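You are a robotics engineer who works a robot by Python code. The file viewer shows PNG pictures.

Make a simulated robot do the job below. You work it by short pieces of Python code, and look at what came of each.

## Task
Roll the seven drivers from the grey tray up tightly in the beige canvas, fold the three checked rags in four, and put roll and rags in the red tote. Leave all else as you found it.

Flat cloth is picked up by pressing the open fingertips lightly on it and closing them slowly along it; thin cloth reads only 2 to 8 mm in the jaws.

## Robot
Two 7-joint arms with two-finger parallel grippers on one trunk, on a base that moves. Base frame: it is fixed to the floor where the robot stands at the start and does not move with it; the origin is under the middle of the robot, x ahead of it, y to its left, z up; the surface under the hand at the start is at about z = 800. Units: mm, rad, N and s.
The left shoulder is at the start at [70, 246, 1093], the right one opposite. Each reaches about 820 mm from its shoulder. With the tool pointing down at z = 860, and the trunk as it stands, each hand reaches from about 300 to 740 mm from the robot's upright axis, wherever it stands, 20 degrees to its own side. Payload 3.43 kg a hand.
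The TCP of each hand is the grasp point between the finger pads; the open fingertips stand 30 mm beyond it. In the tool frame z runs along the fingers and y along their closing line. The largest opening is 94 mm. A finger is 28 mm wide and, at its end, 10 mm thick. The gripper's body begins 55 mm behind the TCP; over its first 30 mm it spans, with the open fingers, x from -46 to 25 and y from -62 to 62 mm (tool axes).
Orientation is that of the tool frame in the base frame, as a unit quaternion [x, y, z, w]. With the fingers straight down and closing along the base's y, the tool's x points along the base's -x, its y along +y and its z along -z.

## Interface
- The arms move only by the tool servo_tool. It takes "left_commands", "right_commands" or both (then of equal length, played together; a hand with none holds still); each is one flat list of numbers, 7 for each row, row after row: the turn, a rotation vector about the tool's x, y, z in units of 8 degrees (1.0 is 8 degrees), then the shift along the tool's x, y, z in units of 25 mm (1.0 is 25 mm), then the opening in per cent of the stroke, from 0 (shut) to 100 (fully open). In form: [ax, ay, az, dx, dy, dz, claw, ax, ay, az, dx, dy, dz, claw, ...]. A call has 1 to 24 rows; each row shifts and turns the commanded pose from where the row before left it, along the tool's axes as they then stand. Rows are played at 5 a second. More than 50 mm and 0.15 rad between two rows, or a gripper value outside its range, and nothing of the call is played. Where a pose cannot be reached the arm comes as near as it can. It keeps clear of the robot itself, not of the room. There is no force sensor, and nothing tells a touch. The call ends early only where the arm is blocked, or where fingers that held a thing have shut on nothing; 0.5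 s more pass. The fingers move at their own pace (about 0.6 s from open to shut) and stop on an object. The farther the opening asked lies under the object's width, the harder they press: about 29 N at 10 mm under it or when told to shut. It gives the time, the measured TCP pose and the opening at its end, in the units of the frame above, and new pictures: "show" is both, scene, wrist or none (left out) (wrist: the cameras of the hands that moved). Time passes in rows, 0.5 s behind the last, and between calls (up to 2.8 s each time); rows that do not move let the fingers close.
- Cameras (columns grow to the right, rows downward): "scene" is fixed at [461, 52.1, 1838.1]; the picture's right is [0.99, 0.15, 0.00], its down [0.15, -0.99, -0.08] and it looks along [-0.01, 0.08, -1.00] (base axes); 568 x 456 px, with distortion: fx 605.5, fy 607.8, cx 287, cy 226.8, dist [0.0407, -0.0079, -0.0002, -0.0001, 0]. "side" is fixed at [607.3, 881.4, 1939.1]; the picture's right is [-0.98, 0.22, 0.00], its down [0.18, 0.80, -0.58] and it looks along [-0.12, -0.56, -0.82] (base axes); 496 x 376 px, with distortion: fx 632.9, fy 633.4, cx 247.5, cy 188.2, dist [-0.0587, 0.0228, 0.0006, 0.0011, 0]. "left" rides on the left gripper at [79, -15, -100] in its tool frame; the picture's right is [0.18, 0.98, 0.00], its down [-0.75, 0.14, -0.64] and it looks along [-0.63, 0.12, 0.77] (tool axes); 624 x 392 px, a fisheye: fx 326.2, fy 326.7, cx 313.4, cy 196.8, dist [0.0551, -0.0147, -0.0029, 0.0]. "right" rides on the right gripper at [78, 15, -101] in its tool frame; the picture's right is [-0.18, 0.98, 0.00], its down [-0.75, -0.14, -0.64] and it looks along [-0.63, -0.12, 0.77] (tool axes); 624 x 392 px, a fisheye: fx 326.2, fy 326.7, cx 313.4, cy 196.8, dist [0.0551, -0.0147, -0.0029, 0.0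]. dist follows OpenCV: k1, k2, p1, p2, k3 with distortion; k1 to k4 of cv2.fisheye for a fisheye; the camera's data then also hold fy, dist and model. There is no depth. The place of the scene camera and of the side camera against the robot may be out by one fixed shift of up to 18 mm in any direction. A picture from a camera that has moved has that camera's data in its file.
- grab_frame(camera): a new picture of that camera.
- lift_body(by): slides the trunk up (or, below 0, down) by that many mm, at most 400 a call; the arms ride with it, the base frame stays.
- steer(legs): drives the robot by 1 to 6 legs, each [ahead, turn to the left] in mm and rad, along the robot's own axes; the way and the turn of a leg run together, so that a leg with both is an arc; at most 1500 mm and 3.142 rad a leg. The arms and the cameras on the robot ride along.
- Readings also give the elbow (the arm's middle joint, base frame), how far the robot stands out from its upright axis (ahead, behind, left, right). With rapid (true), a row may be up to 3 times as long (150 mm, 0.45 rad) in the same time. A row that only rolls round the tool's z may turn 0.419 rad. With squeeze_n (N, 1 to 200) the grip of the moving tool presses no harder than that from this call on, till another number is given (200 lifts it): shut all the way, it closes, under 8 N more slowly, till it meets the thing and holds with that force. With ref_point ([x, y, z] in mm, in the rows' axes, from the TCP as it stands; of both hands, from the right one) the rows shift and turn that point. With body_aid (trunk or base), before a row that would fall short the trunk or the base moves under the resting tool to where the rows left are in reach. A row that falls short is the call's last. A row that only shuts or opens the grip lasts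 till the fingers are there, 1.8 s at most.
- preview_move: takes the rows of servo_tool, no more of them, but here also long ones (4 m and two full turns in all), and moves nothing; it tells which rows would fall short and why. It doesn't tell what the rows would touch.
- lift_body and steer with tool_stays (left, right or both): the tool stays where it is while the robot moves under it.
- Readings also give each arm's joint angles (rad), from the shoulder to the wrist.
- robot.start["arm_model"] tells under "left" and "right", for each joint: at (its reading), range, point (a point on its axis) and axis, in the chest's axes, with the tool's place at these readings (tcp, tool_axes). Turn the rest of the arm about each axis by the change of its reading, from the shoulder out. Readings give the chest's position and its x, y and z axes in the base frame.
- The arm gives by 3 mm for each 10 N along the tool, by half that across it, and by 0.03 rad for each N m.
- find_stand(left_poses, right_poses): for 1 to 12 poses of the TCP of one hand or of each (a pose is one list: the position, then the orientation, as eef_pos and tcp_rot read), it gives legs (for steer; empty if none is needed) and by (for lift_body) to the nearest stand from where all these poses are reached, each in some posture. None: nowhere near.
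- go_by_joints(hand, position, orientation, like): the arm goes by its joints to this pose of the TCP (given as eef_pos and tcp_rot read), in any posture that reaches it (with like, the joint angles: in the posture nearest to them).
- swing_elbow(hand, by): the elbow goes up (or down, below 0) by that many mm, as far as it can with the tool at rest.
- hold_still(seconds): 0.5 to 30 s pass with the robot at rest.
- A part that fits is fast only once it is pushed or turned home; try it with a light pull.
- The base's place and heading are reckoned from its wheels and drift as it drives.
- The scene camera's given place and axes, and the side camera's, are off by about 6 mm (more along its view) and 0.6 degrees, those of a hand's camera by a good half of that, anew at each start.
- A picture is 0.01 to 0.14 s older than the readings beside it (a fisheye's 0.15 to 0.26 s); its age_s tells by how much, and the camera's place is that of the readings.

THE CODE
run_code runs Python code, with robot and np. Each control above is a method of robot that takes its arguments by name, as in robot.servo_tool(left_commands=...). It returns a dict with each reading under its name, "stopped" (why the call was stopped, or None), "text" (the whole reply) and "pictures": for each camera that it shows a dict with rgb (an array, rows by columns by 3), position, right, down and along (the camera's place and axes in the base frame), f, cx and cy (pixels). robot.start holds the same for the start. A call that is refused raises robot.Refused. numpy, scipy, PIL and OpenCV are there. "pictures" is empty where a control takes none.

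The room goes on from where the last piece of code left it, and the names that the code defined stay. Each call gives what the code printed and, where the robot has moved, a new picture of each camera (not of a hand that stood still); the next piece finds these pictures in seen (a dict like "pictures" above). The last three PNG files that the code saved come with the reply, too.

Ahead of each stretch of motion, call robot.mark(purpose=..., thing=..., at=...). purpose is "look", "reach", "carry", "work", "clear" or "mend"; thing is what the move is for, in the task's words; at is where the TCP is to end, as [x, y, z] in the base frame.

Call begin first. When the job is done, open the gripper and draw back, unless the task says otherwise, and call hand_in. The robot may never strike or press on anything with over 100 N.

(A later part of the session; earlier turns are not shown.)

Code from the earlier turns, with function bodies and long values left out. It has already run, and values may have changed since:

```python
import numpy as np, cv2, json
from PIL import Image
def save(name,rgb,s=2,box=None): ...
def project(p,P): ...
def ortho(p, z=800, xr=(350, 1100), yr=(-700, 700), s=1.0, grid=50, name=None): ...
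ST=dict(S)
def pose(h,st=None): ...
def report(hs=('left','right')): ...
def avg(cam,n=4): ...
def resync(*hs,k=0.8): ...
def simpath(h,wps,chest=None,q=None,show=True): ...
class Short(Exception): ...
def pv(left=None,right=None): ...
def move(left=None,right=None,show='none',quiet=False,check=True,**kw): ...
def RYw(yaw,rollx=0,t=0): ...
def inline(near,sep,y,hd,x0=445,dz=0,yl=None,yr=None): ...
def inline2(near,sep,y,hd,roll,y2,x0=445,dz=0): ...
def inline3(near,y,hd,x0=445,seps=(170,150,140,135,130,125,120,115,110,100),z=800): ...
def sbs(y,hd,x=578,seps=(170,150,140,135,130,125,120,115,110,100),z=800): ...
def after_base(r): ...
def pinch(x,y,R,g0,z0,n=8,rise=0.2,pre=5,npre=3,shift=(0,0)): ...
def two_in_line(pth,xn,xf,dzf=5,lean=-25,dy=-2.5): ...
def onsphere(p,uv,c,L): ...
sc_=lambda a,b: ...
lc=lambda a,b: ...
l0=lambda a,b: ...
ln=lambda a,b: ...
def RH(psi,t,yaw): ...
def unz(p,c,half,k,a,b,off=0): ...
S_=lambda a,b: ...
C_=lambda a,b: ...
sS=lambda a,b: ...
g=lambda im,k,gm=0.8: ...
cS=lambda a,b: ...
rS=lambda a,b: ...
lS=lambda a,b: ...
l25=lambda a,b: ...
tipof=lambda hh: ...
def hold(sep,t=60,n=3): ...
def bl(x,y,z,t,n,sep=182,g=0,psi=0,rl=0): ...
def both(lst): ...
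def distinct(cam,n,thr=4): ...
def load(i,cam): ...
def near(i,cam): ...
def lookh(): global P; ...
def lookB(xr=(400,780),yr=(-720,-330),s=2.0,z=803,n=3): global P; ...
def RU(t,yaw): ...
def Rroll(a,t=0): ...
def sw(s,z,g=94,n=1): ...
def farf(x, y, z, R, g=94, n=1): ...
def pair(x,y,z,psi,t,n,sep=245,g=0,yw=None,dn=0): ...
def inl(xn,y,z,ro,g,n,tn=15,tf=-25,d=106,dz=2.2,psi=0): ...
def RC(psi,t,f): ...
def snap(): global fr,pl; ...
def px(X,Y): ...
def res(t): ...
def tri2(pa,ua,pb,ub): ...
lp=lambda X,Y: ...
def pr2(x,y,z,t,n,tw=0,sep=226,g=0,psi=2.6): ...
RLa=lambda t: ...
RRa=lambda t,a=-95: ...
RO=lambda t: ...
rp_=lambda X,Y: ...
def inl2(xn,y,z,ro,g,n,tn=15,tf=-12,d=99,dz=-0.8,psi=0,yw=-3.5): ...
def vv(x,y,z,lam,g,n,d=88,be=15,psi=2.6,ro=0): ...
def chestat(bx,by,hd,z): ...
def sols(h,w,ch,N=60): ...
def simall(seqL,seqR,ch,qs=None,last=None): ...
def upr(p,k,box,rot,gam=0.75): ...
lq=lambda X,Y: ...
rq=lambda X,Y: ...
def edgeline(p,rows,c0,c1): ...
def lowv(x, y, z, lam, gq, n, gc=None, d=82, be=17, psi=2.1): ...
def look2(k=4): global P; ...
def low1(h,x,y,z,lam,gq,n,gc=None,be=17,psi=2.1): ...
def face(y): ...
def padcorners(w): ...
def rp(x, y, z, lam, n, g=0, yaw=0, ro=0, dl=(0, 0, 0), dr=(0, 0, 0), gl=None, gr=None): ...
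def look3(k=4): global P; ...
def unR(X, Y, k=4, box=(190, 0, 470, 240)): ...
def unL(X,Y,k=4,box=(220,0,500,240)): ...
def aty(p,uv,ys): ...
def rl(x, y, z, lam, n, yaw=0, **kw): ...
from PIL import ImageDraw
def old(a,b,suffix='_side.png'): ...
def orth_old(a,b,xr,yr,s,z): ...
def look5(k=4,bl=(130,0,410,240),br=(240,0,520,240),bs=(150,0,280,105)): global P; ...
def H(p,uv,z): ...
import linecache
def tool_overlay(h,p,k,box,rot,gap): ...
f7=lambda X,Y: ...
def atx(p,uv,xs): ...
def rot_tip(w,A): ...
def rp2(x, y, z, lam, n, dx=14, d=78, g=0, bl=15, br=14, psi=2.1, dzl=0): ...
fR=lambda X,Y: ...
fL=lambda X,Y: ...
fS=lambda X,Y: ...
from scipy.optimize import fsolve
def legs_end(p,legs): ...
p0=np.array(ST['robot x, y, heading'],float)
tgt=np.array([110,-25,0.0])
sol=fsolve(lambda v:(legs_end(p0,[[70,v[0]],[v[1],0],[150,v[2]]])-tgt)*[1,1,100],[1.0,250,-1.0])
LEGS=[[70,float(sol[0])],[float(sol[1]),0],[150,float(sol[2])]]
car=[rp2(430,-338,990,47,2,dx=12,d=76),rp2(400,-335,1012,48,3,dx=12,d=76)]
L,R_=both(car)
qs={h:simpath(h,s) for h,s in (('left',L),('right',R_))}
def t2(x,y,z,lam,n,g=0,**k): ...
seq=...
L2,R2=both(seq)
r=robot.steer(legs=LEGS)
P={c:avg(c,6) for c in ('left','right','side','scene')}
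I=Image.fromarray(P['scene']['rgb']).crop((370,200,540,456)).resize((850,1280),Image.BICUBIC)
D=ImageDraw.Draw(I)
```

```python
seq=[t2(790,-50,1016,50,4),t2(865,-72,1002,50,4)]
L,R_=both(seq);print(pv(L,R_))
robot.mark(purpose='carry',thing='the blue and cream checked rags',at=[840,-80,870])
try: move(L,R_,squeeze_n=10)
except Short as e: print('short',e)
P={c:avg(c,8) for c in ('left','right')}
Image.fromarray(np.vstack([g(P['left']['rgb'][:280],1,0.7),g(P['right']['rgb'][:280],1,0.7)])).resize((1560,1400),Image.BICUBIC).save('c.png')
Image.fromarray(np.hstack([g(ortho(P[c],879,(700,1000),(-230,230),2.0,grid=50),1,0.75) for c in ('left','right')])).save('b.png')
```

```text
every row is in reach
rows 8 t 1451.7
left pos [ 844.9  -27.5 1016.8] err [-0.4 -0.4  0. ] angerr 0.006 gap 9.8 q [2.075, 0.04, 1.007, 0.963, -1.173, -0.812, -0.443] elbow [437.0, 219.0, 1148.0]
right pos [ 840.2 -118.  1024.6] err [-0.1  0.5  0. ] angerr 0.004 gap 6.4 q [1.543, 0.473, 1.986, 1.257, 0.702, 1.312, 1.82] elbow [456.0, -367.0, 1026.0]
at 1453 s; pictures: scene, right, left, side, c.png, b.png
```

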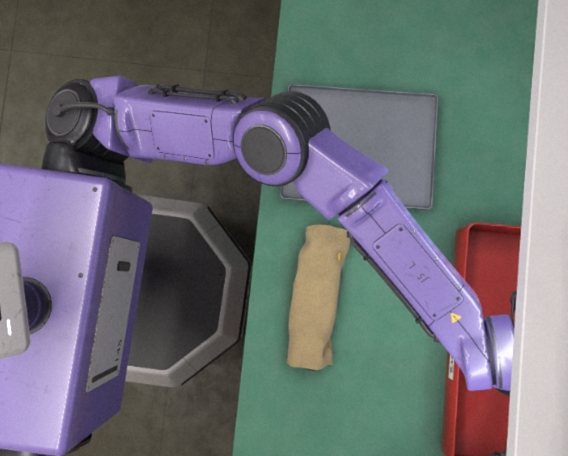

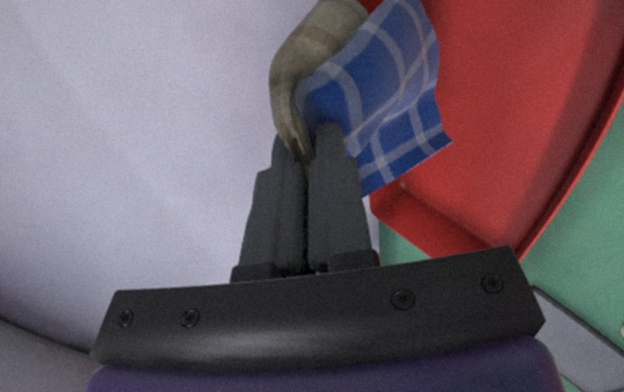

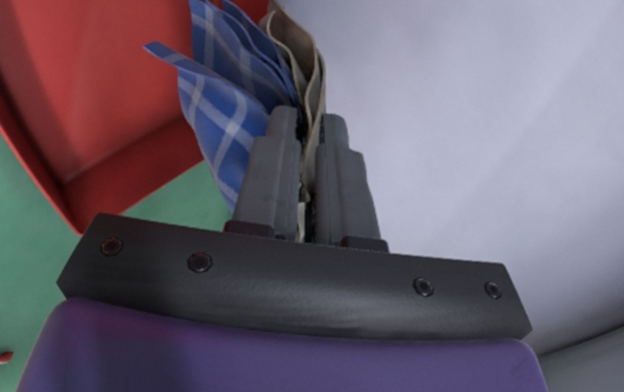

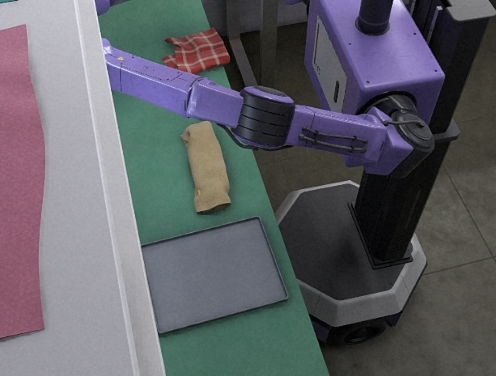

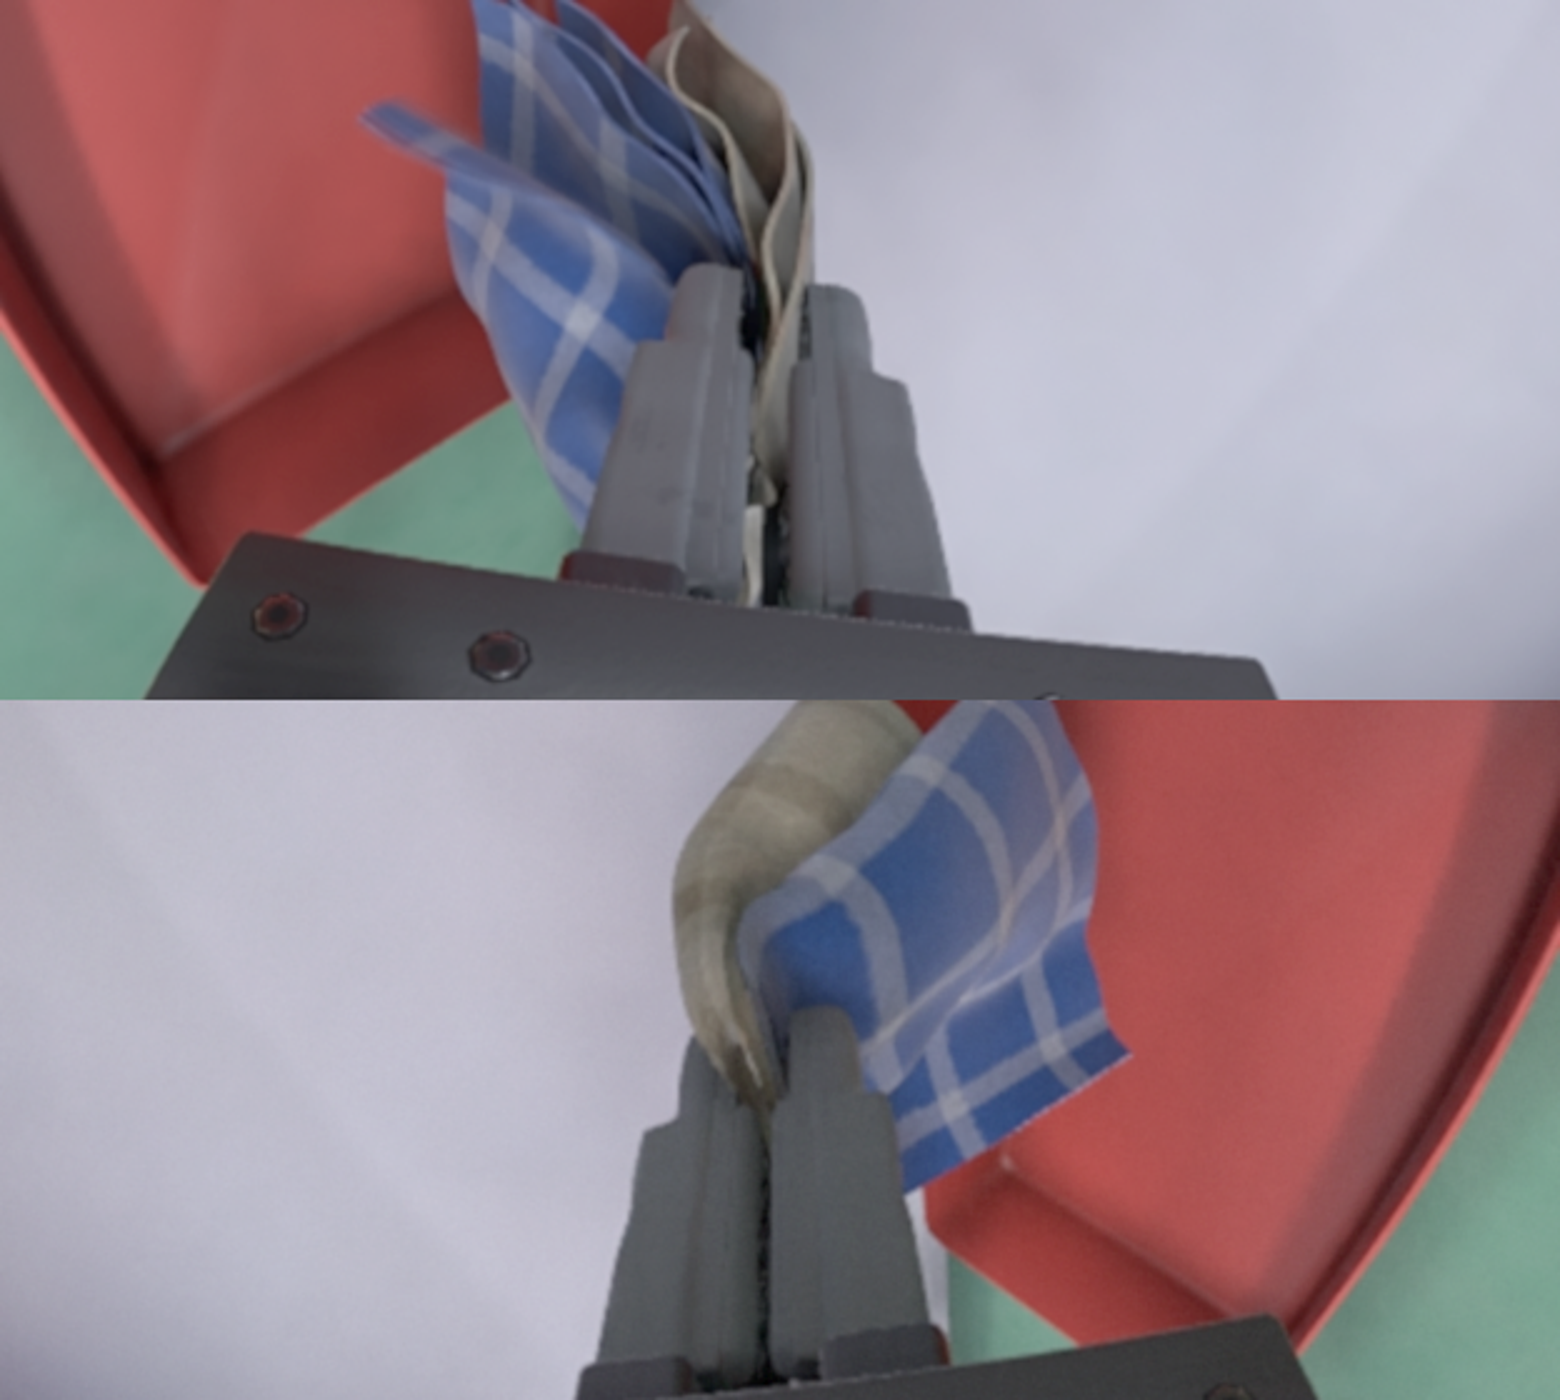

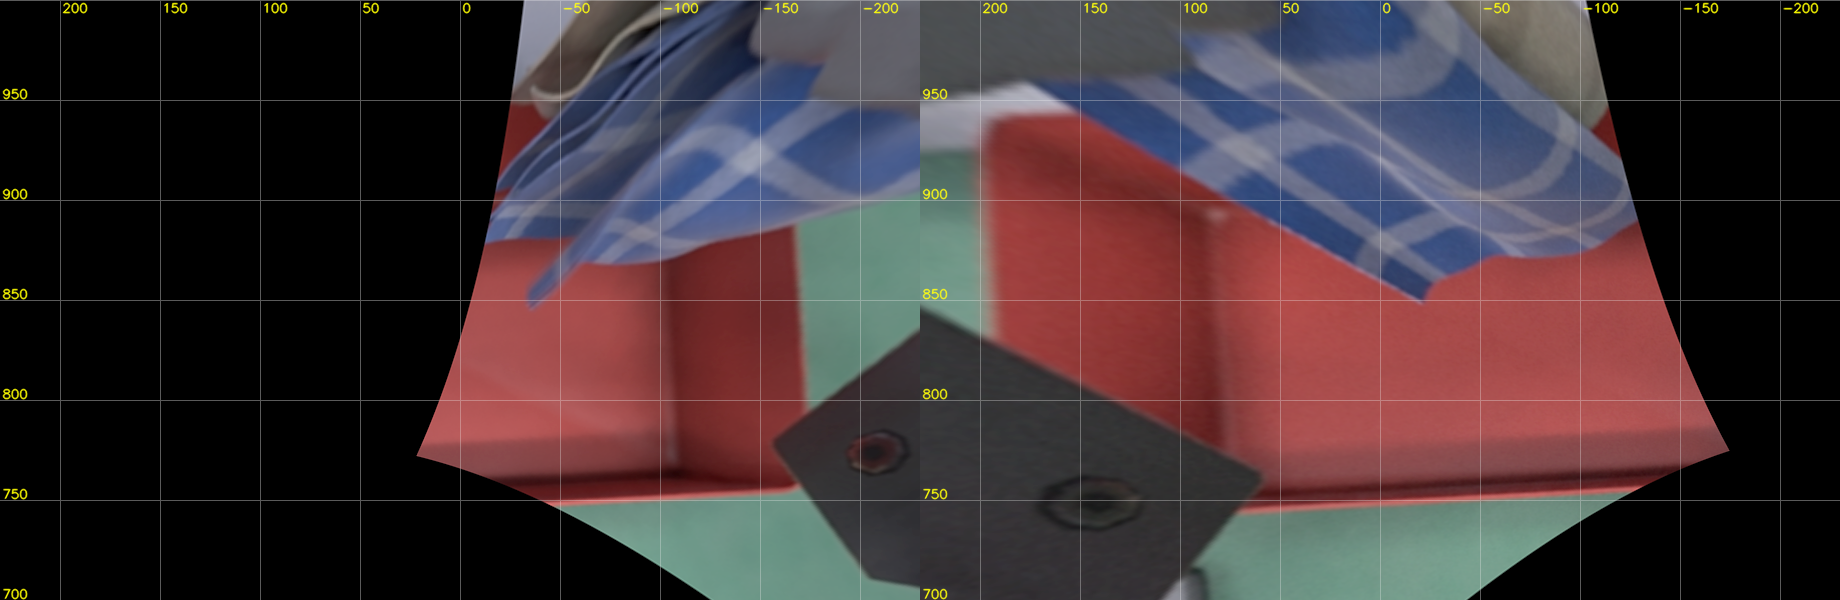

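```python
seq=[t2(900,-81,962,52,3),t2(912,-81,929,52,3),t2(885,-82,906,48,3),t2(855,-83,882,42,3),t2(832,-84,862,36,3),t2(817,-85,849,32,3)]
L,R_=both(seq);print(pv(L,R_))
robot.mark(purpose='carry',thing='the blue and cream checked rags',at=[float(v) for v in R_[-1]['p']])
try: move(L,R_,squeeze_n=10)
except Short as e: print('short',e)
def look6(k=4,bl=(170,0,450,240),br=(190,0,470,240),n=8):
    global P
    P={c:avg(c,n) for c in ('left','right')}
    a=np.array(upr(P['left'],k,bl,1,0.6));b=np.array(upr(P['right'],k,br,-1,0.55))
    Image.fromarray(np.hstack([a,b])).save('c.png')
look6()
```

```text
every row is in reach
rows 18 t 1457.5
left pos [802.2 -39.6 868.6] err [-0.5  0.3  0.1] angerr 0.004 gap 9.4 q [1.894, 0.037, 0.993, 1.026, -1.07, -0.866, -0.407] elbow [455.0, 219.0, 1099.0]
right pos [ 801.3 -130.2  878.7] err [ 0.8  0.9 -0.1] angerr 0.005 gap 6.2 q [1.36, 0.539, 1.934, 1.326, 0.773, 1.398, 1.815] elbow [445.0, -384.0, 977.0]
at 1458 s; pictures: scene, right, left, side, c.png
```

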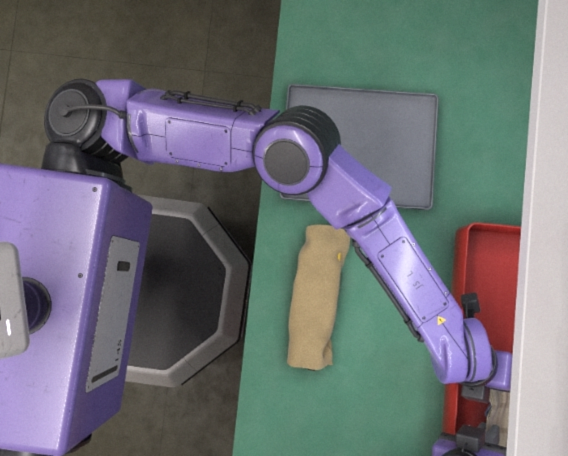

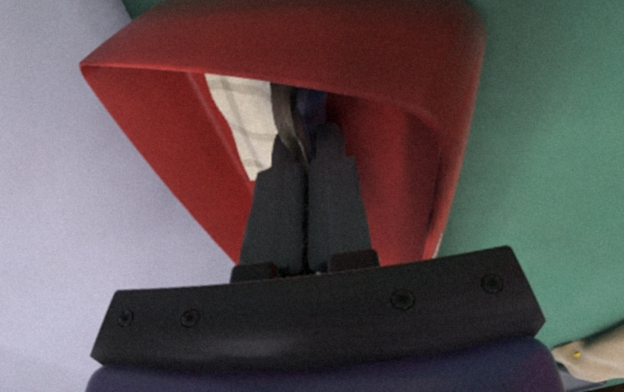

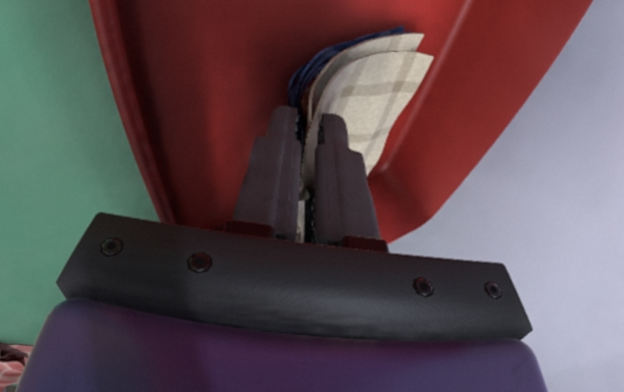

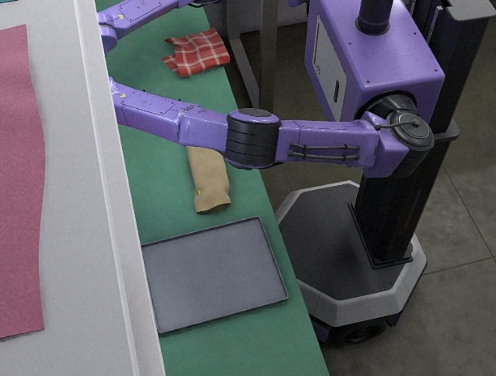

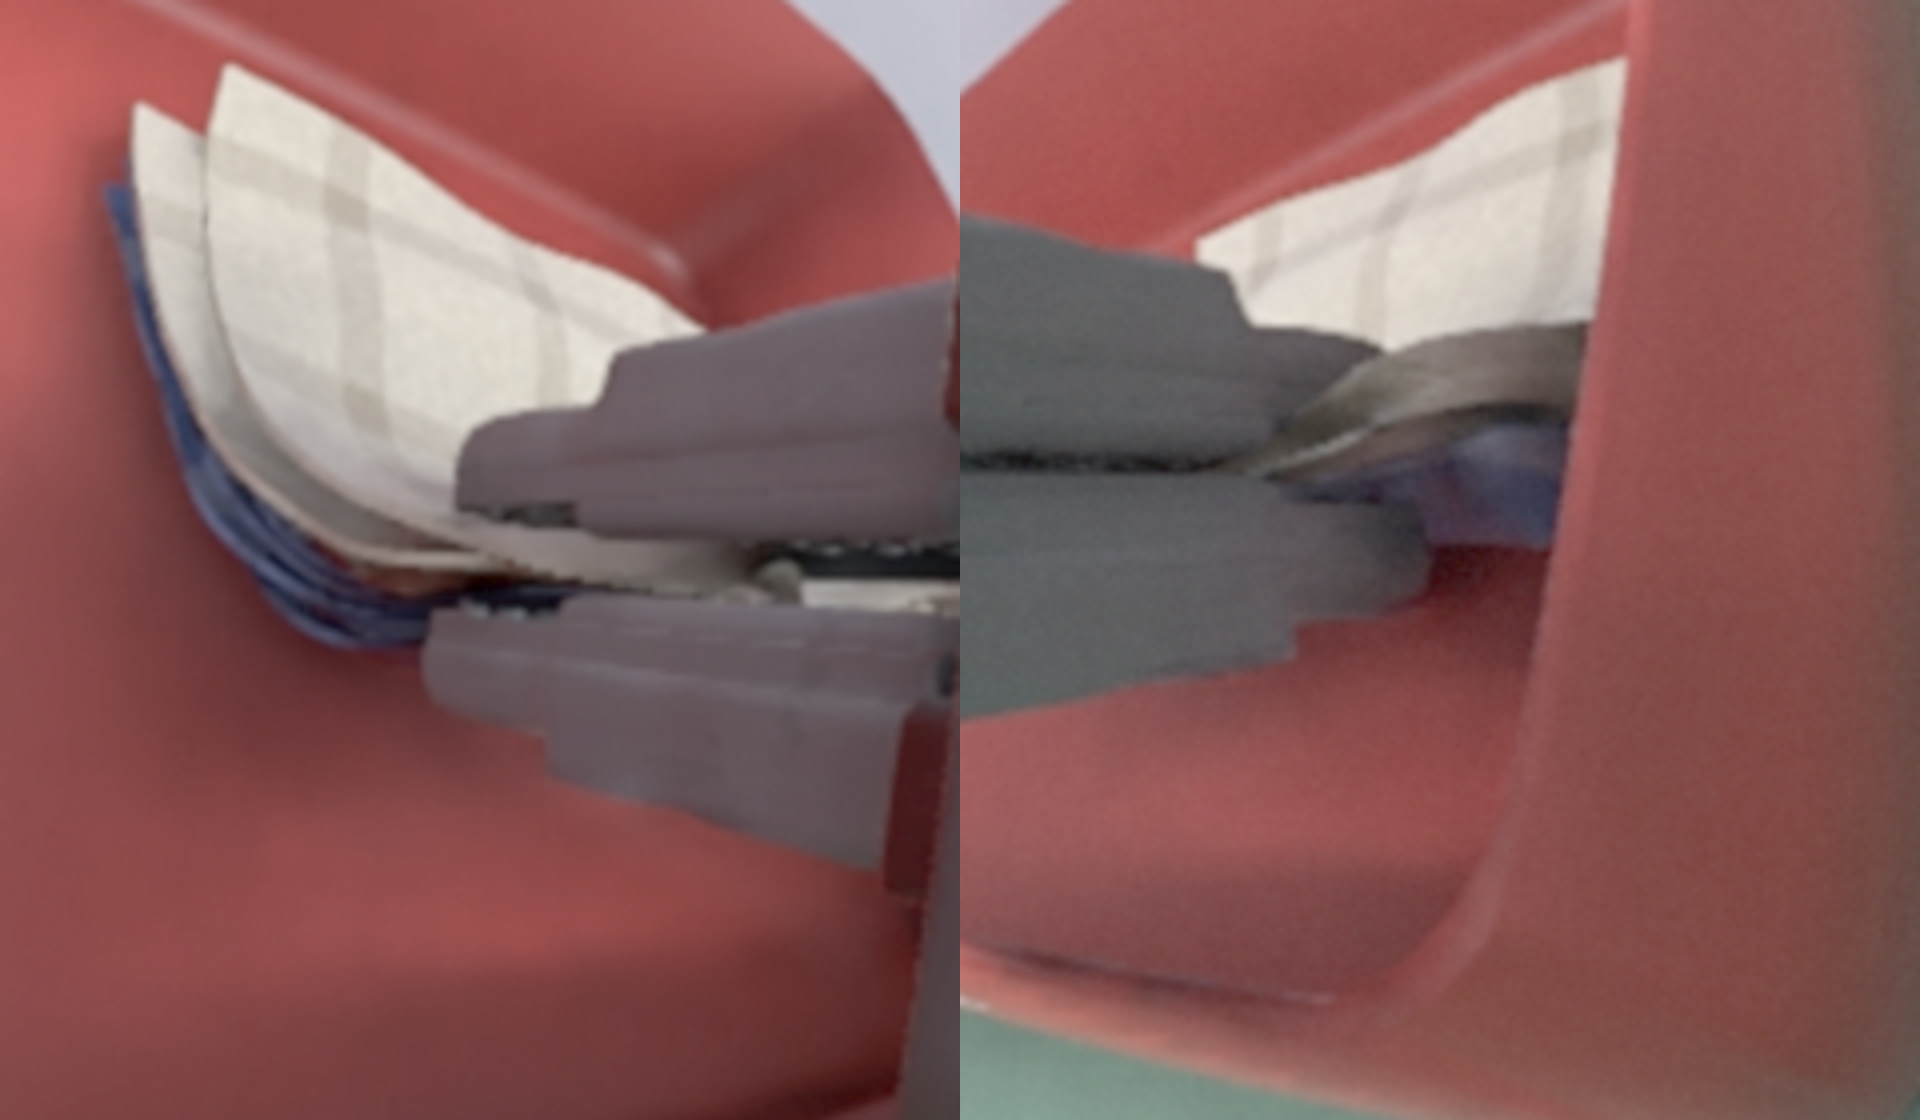

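```python
Ql=avg('left',20)
upr(Ql,9,(275,5,445,135),1,0.5).save('c.png')
fL=lambda X,Y:(450-Y/4-0.5,X/4-0.5)
for nm,XY,z in (('blue corner',(105,185),806),('cream2',(135,100),815),('cream1',(230,62),820),('blue lift-off',(190,490),804),('cream far R',(705,330),825)):
    print(nm,H(P['left'],fL(*XY),z))
print(tipof('left'),tipof('right'))
```

```text
blue corner [897.0, -11.0, 806.0]
cream2 [907.0, -10.0, 815.0]
cream1 [920.0, -24.0, 820.0]
blue lift-off [848.0, -25.0, 804.0]
cream far R [908.0, -134.0, 825.0]
[817.96297042 -46.59196495 844.05124872] [ 816.3517259  -122.16900649  854.02311424]
at 1458 s; pictures: c.png
```

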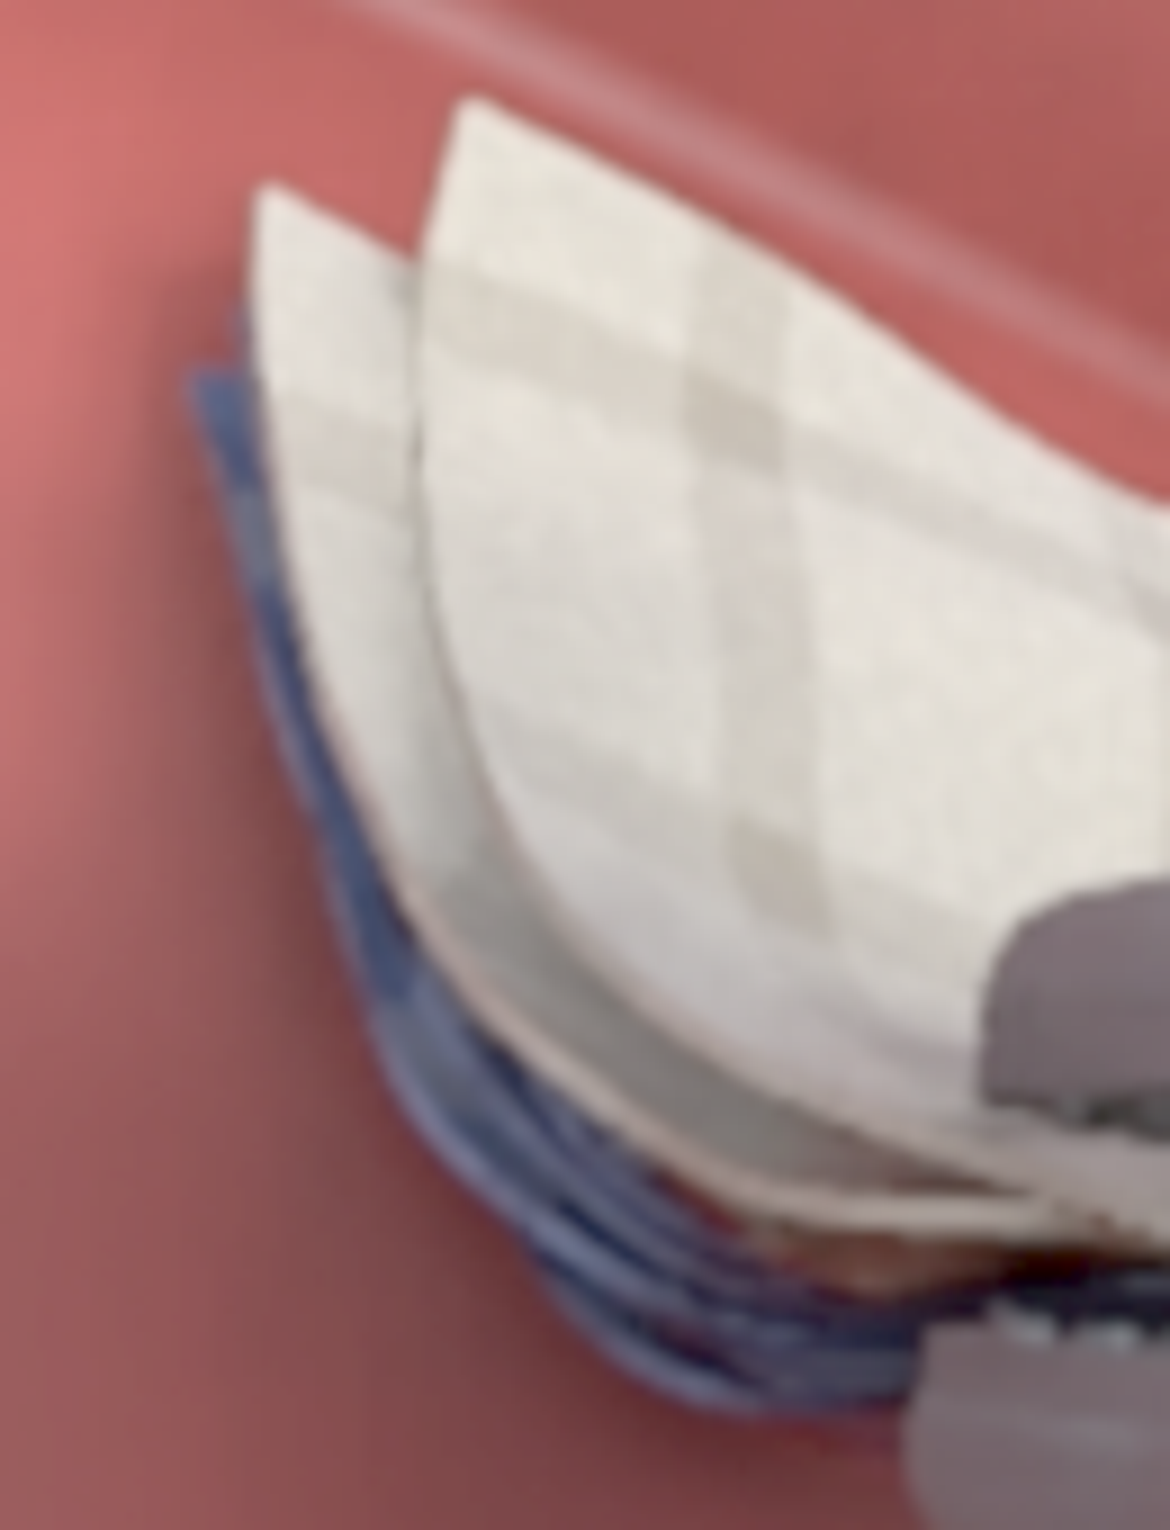

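```python
seq=[t2(814,-85,847,31,2,g=16),t2(812,-85,847,30,2,g=26),t2(794,-85,878,30,4,g=28),t2(790,-85,925,28,3,g=34)]
L,R_=both(seq);print(pv(L,R_))
robot.mark(purpose='clear',thing='the blue and cream checked rags',at=[float(v) for v in R_[-1]['p']])
try: move(L,R_,squeeze_n=200)
except Short as e: print('short',e)
look6(bl=(170,0,450,240),br=(190,0,470,240))
```

```text
every row is in reach
rows 11 t 1460.5
left pos [777.3 -39.9 945.2] err [ 0.2 -0.1 -0.1] angerr 0.005 gap 35.0 q [2.018, 0.086, 1.091, 1.07, -0.892, -1.091, -0.396] elbow [442.9, 232.0, 1135.0]
right pos [ 776.3 -130.6  955.8] err [ 0.6  0.4 -0.2] angerr 0.005 gap 34.2 q [1.525, 0.555, 1.922, 1.356, 0.838, 1.62, 1.765] elbow [447.0, -388.0, 1020.0]
at 1461 s; pictures: scene, right, left, side, c.png
```

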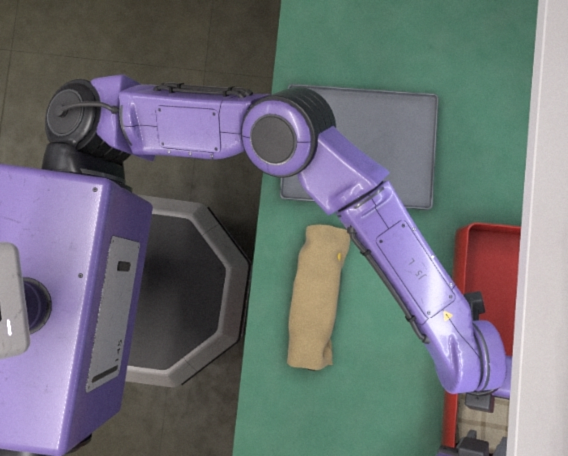

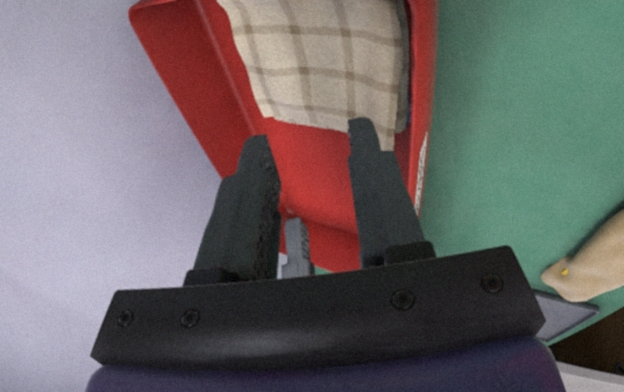

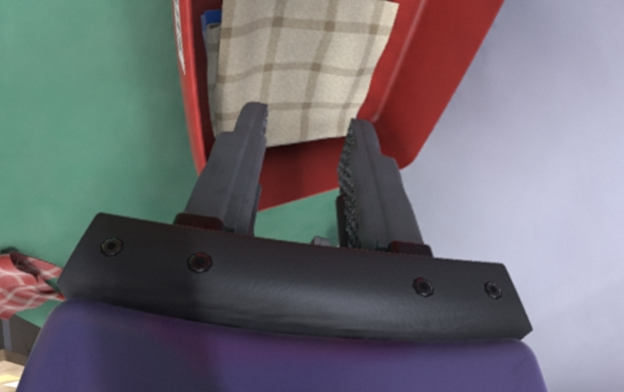

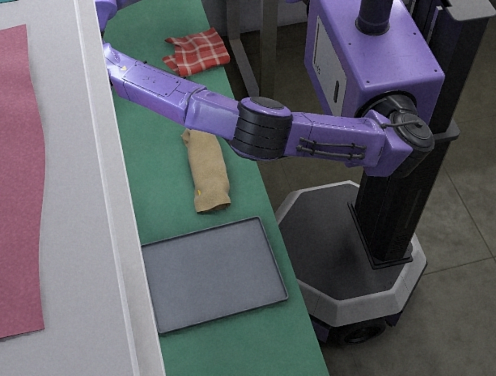

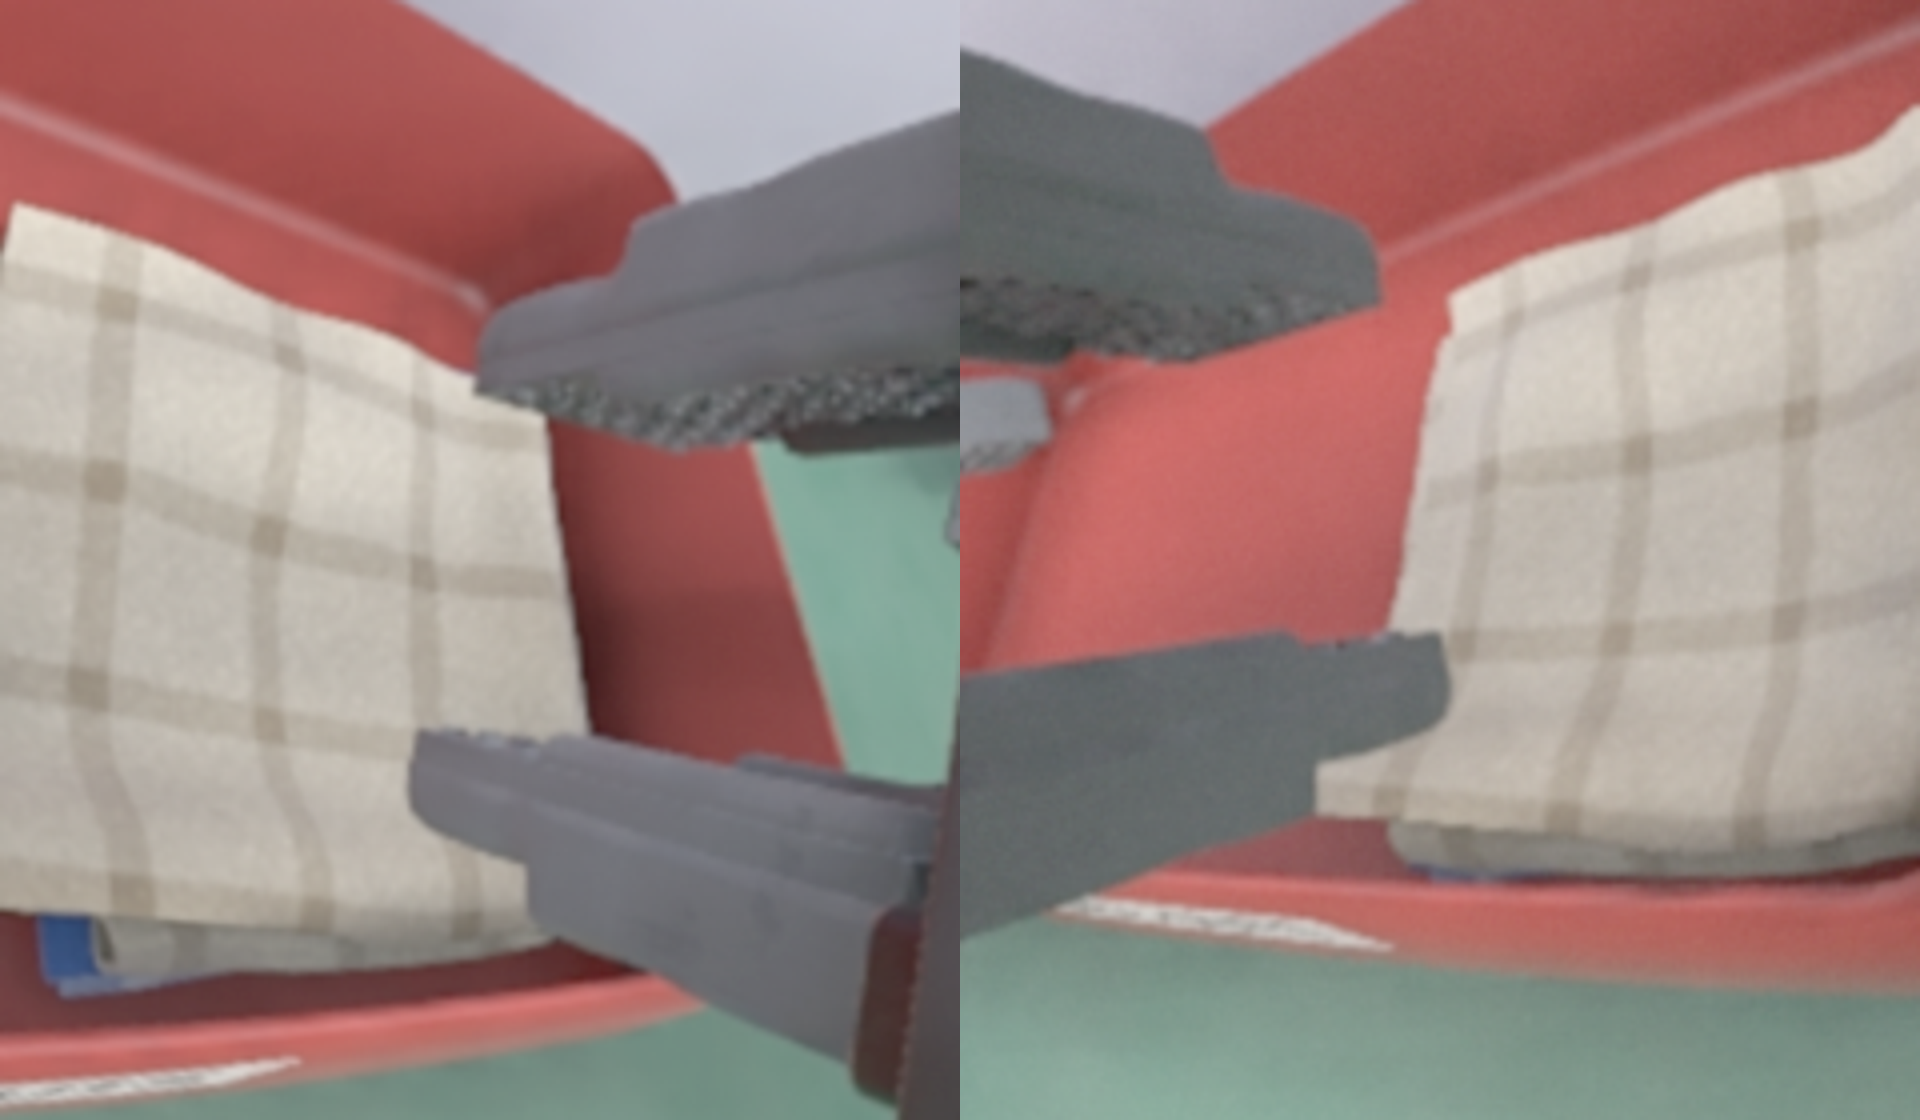

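```python
resync('left','right',k=1)
Image.fromarray(np.hstack([g(ortho(P[c],818,(730,970),(-200,40),3.6,grid=50),1,0.7) for c in ('left','right')])).save('b.png')
P['side']=avg('side',14);P['scene']=avg('scene',6)
Image.fromarray(ortho(P['side'],805,(370,700),(-470,-140),3.4,grid=50)).save('a.png')
print('L corner',tri2(P['left'],(450-203/4-.5,15/4-.5),P['right'],(190+297/4-.5,240-(1450-960)/4-.5)))
out=[]
for i in range(455,459):
    pass
for i in list(range(330,425)):
    src=''.join(linecache.getlines(f'code{i}'))
    if 'robot.mark' in src:
        m=[l for l in src.split('\n') if 'robot.mark' in l or 'steer' in l or 'lift_body' in l]
        out.append(f'{i}: '+' | '.join(x.strip()[:110] for x in m))
print('\n'.join(out))
```

```text
L corner (array([910.8, -19. , 821.5]), np.float64(3.2))
332: robot.mark(purpose='mend',thing='blue checked rag',at=[615,-370,1135])
335: robot.mark(purpose='work',thing='blue checked rag',at=[400,-409,1045]) | r=robot.lift_body(by=-90);after_base(r);print(r['stopped'],ST['chest position'],tipof('left'),tipof('right'))
337: robot.mark(purpose='work',thing='blue checked rag',at=[700,-410,845])
338: robot.mark(purpose='clear',thing='blue checked rag',at=[560,-400,960])
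341: robot.mark(purpose='reach',thing='blue checked rag',at=[605,-406,830])
342: robot.mark(purpose='work',thing='blue checked rag',at=[583,-600,832])
343: robot.mark(purpose='work',thing='blue checked rag',at=[577,-660,833])
345: robot.mark(purpose='work',thing='blue checked rag',at=[660,-668,840])
346: robot.mark(purpose='reach',thing='blue checked rag',at=[588,-652,829])
348: robot.mark(purpose='work',thing='blue checked rag',at=[680,-355,968])
349: robot.mark(purpose='work',thing='blue checked rag',at=[519,-355,839])
353: robot.mark(purpose='reach',thing='blue checked rag',at=[523,-481,879])
355: robot.mark(purpose='work',thing='blue checked rag',at=[652,-481,838])
356: robot.mark(purpose='reach',thing='blue checked rag',at=[654,-481,832])
359: robot.mark(purpose='work',thing='blue checked rag',at=[417,-172,995])
360: robot.mark(purpose='carry',thing='blue checked rag',at=[417,-155,972])
361: robot.mark(purpose='carry',thing='blue checked rag',at=[413,-318,853])
363: robot.mark(purpose='clear',thing='blue checked rag',at=[416,-353,876]) | robot.mark(purpose='reach',thing='cream checked rag',at=[784,-406,850])
364: robot.mark(purpose='reach',thing='cream checked rag',at=[790,-406,833])
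365: robot.mark(purpose='carry',thing='cream checked rag',at=[590,-545,1150])
368: robot.mark(purpose='work',thing='cream checked rag',at=[364,-539,1103])
370: robot.mark(purpose='work',thing='cream checked rag',at=[748,-535,859])
372: robot.mark(purpose='clear',thing='cream checked rag',at=[750,-535,900]) | robot.mark(purpose='reach',thing='cream checked rag',at=[545,-455,940])
373: robot.mark(purpose='work',thing='cream checked rag',at=[619,-393,830])
374: robot.mark(purpose='work',thing='cream checked rag',at=[630,-590,832])
375: robot.mark(purpose='work',thing='cream checked rag',at=[660,-672,833])
376: robot.mark(purpose='work',thing='cream checked rag',at=[762,-562,838])
377: robot.mark(purpose='work',thing='cream checked rag',at=[636,-370,830]) | robot.mark(purpose='reach',thing='cream checked rag',at=[538,-452,885])
378: robot.mark(purpose='reach',thing='cream checked rag',at=[547,-460,830])
379: robot.mark(purpose='work',thing='cream checked rag',at=[684,-355,970])
380: robot.mark(purpose='work',thing='cream checked rag',at=[519,-355,839])
381: robot.mark(purpose='clear',thing='cream checked rag',at=[503,-355,873]) | robot.mark(purpose='reach',thing='cream checked rag',at=[525,-476,874])
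382: robot.mark(purpose='work',thing='cream checked rag',at=[657,-476,839])
383: robot.mark(purpose='reach',thing='cream checked rag',at=[660,-476,834])
385: robot.mark(purpose='work',thing='cream checked rag',at=[420,-155,975])
387: robot.mark(purpose='mend',thing='cream checked rag',at=[548,-486,843])
389: robot.mark(purpose='mend',thing='cream checked rag',at=[541,-371,972])
390: robot.mark(purpose='mend',thing='cream checked rag',at=[543,-480,845])
391: robot.mark(purpose='mend',thing='cream checked rag',at=[636,-386,831])
392: robot.mark(purpose='mend',thing='cream checked rag',at=[635,-480,950])
397: robot.mark(purpose='mend',thing='cream checked rag',at=[642,-580,880])
399: robot.mark(purpose='mend',thing='cream checked rag',at=[628,-632,865])
401: robot.mark(purpose='mend',thing='cream checked rag',at=[572,-440,1212])
405: robot.mark(purpose='mend',thing='cream checked rag',at=[557,-465,1195])
409: robot.mark(purpose='mend',thing='cream checked rag',at=[584,-406,978])
413: robot.mark(purpose='reach',thing='cream checked rag',at=(T-30*zt).round().tolist())
415: robot.mark(purpose='reach',thing='cream checked rag',at=(T-30*zt).round().tolist())
417: robot.mark(purpose='mend',thing='cream checked rag',at=[490,-372,1138])
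421: robot.mark(purpose='mend',thing='cream checked rag',at=[385,-420,915])
423: robot.mark(purpose='mend',thing='cream checked rag',at=[510,-380,858])
424: robot.mark(purpose='mend',thing='cream checked rag',at=[685,-356,835])
at 1461 s; pictures: b.png, a.png
```

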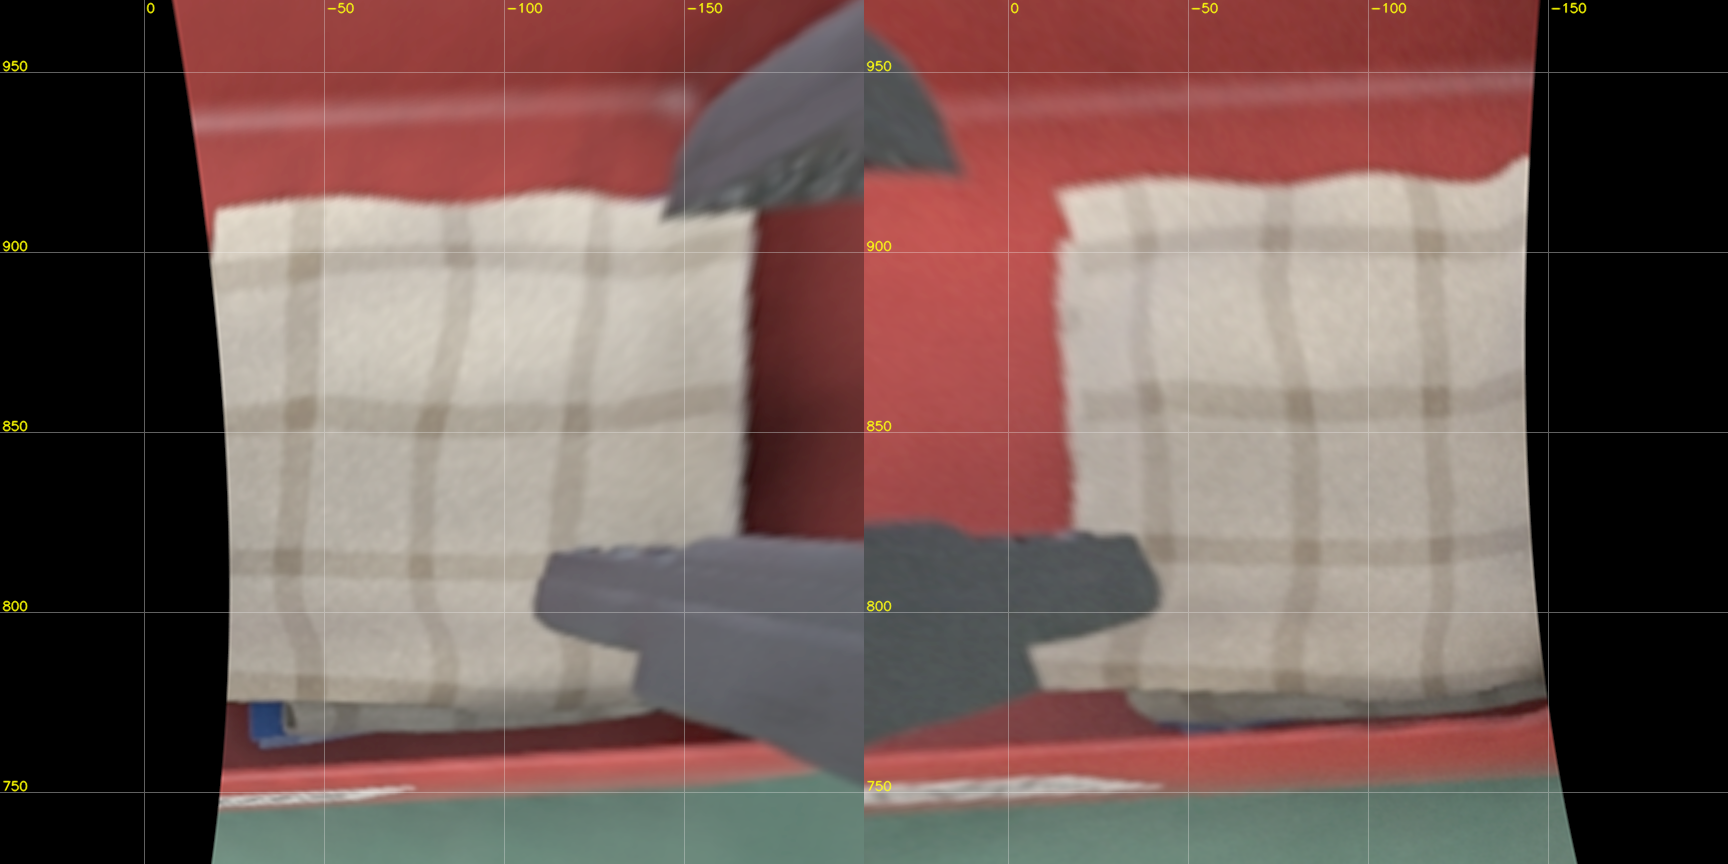

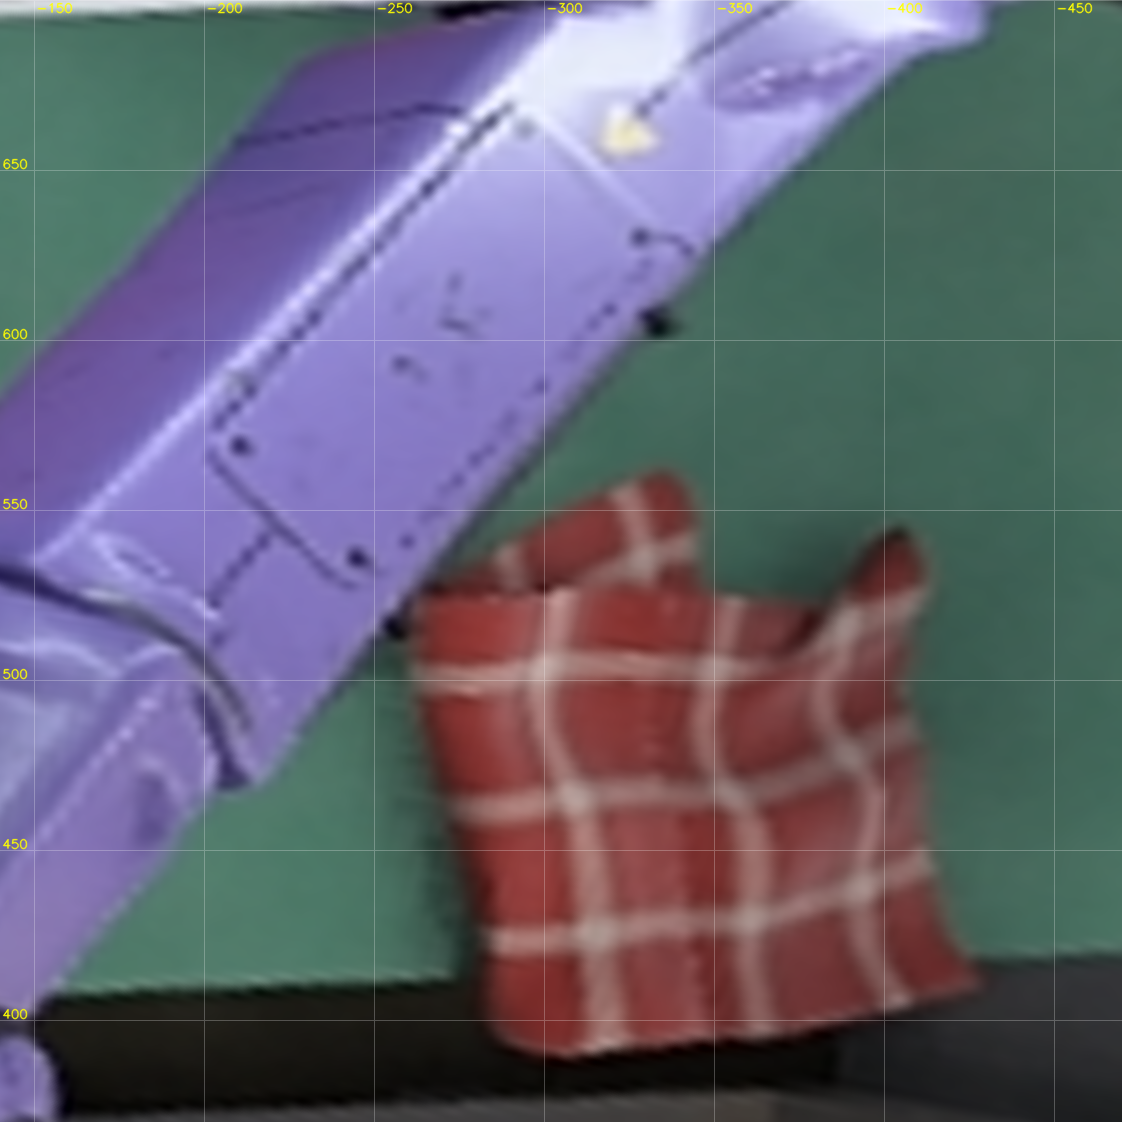

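```python
import linecache
P={c:avg(c,6) for c in ('scene','side','left','right')}
save('a.png',P['side']['rgb'],2.5); save('b.png',P['scene']['rgb'],2)
Image.fromarray(ortho(P['side'],803,(350,700),(-560,-160),3,grid=50)).save('c.png')
report(['left','right'])
```

```text
left pos [777.3 -39.9 945.2] err [0. 0. 0.] angerr 0.003 gap 35.0 q [2.018, 0.086, 1.091, 1.07, -0.892, -1.091, -0.396] elbow [442.9, 232.0, 1135.0]
right pos [ 776.3 -130.6  955.8] err [0. 0. 0.] angerr 0.003 gap 34.2 q [1.525, 0.555, 1.922, 1.356, 0.838, 1.62, 1.765] elbow [447.0, -388.0, 1020.0]
at 1461 s; pictures: a.png, b.png, c.png
```

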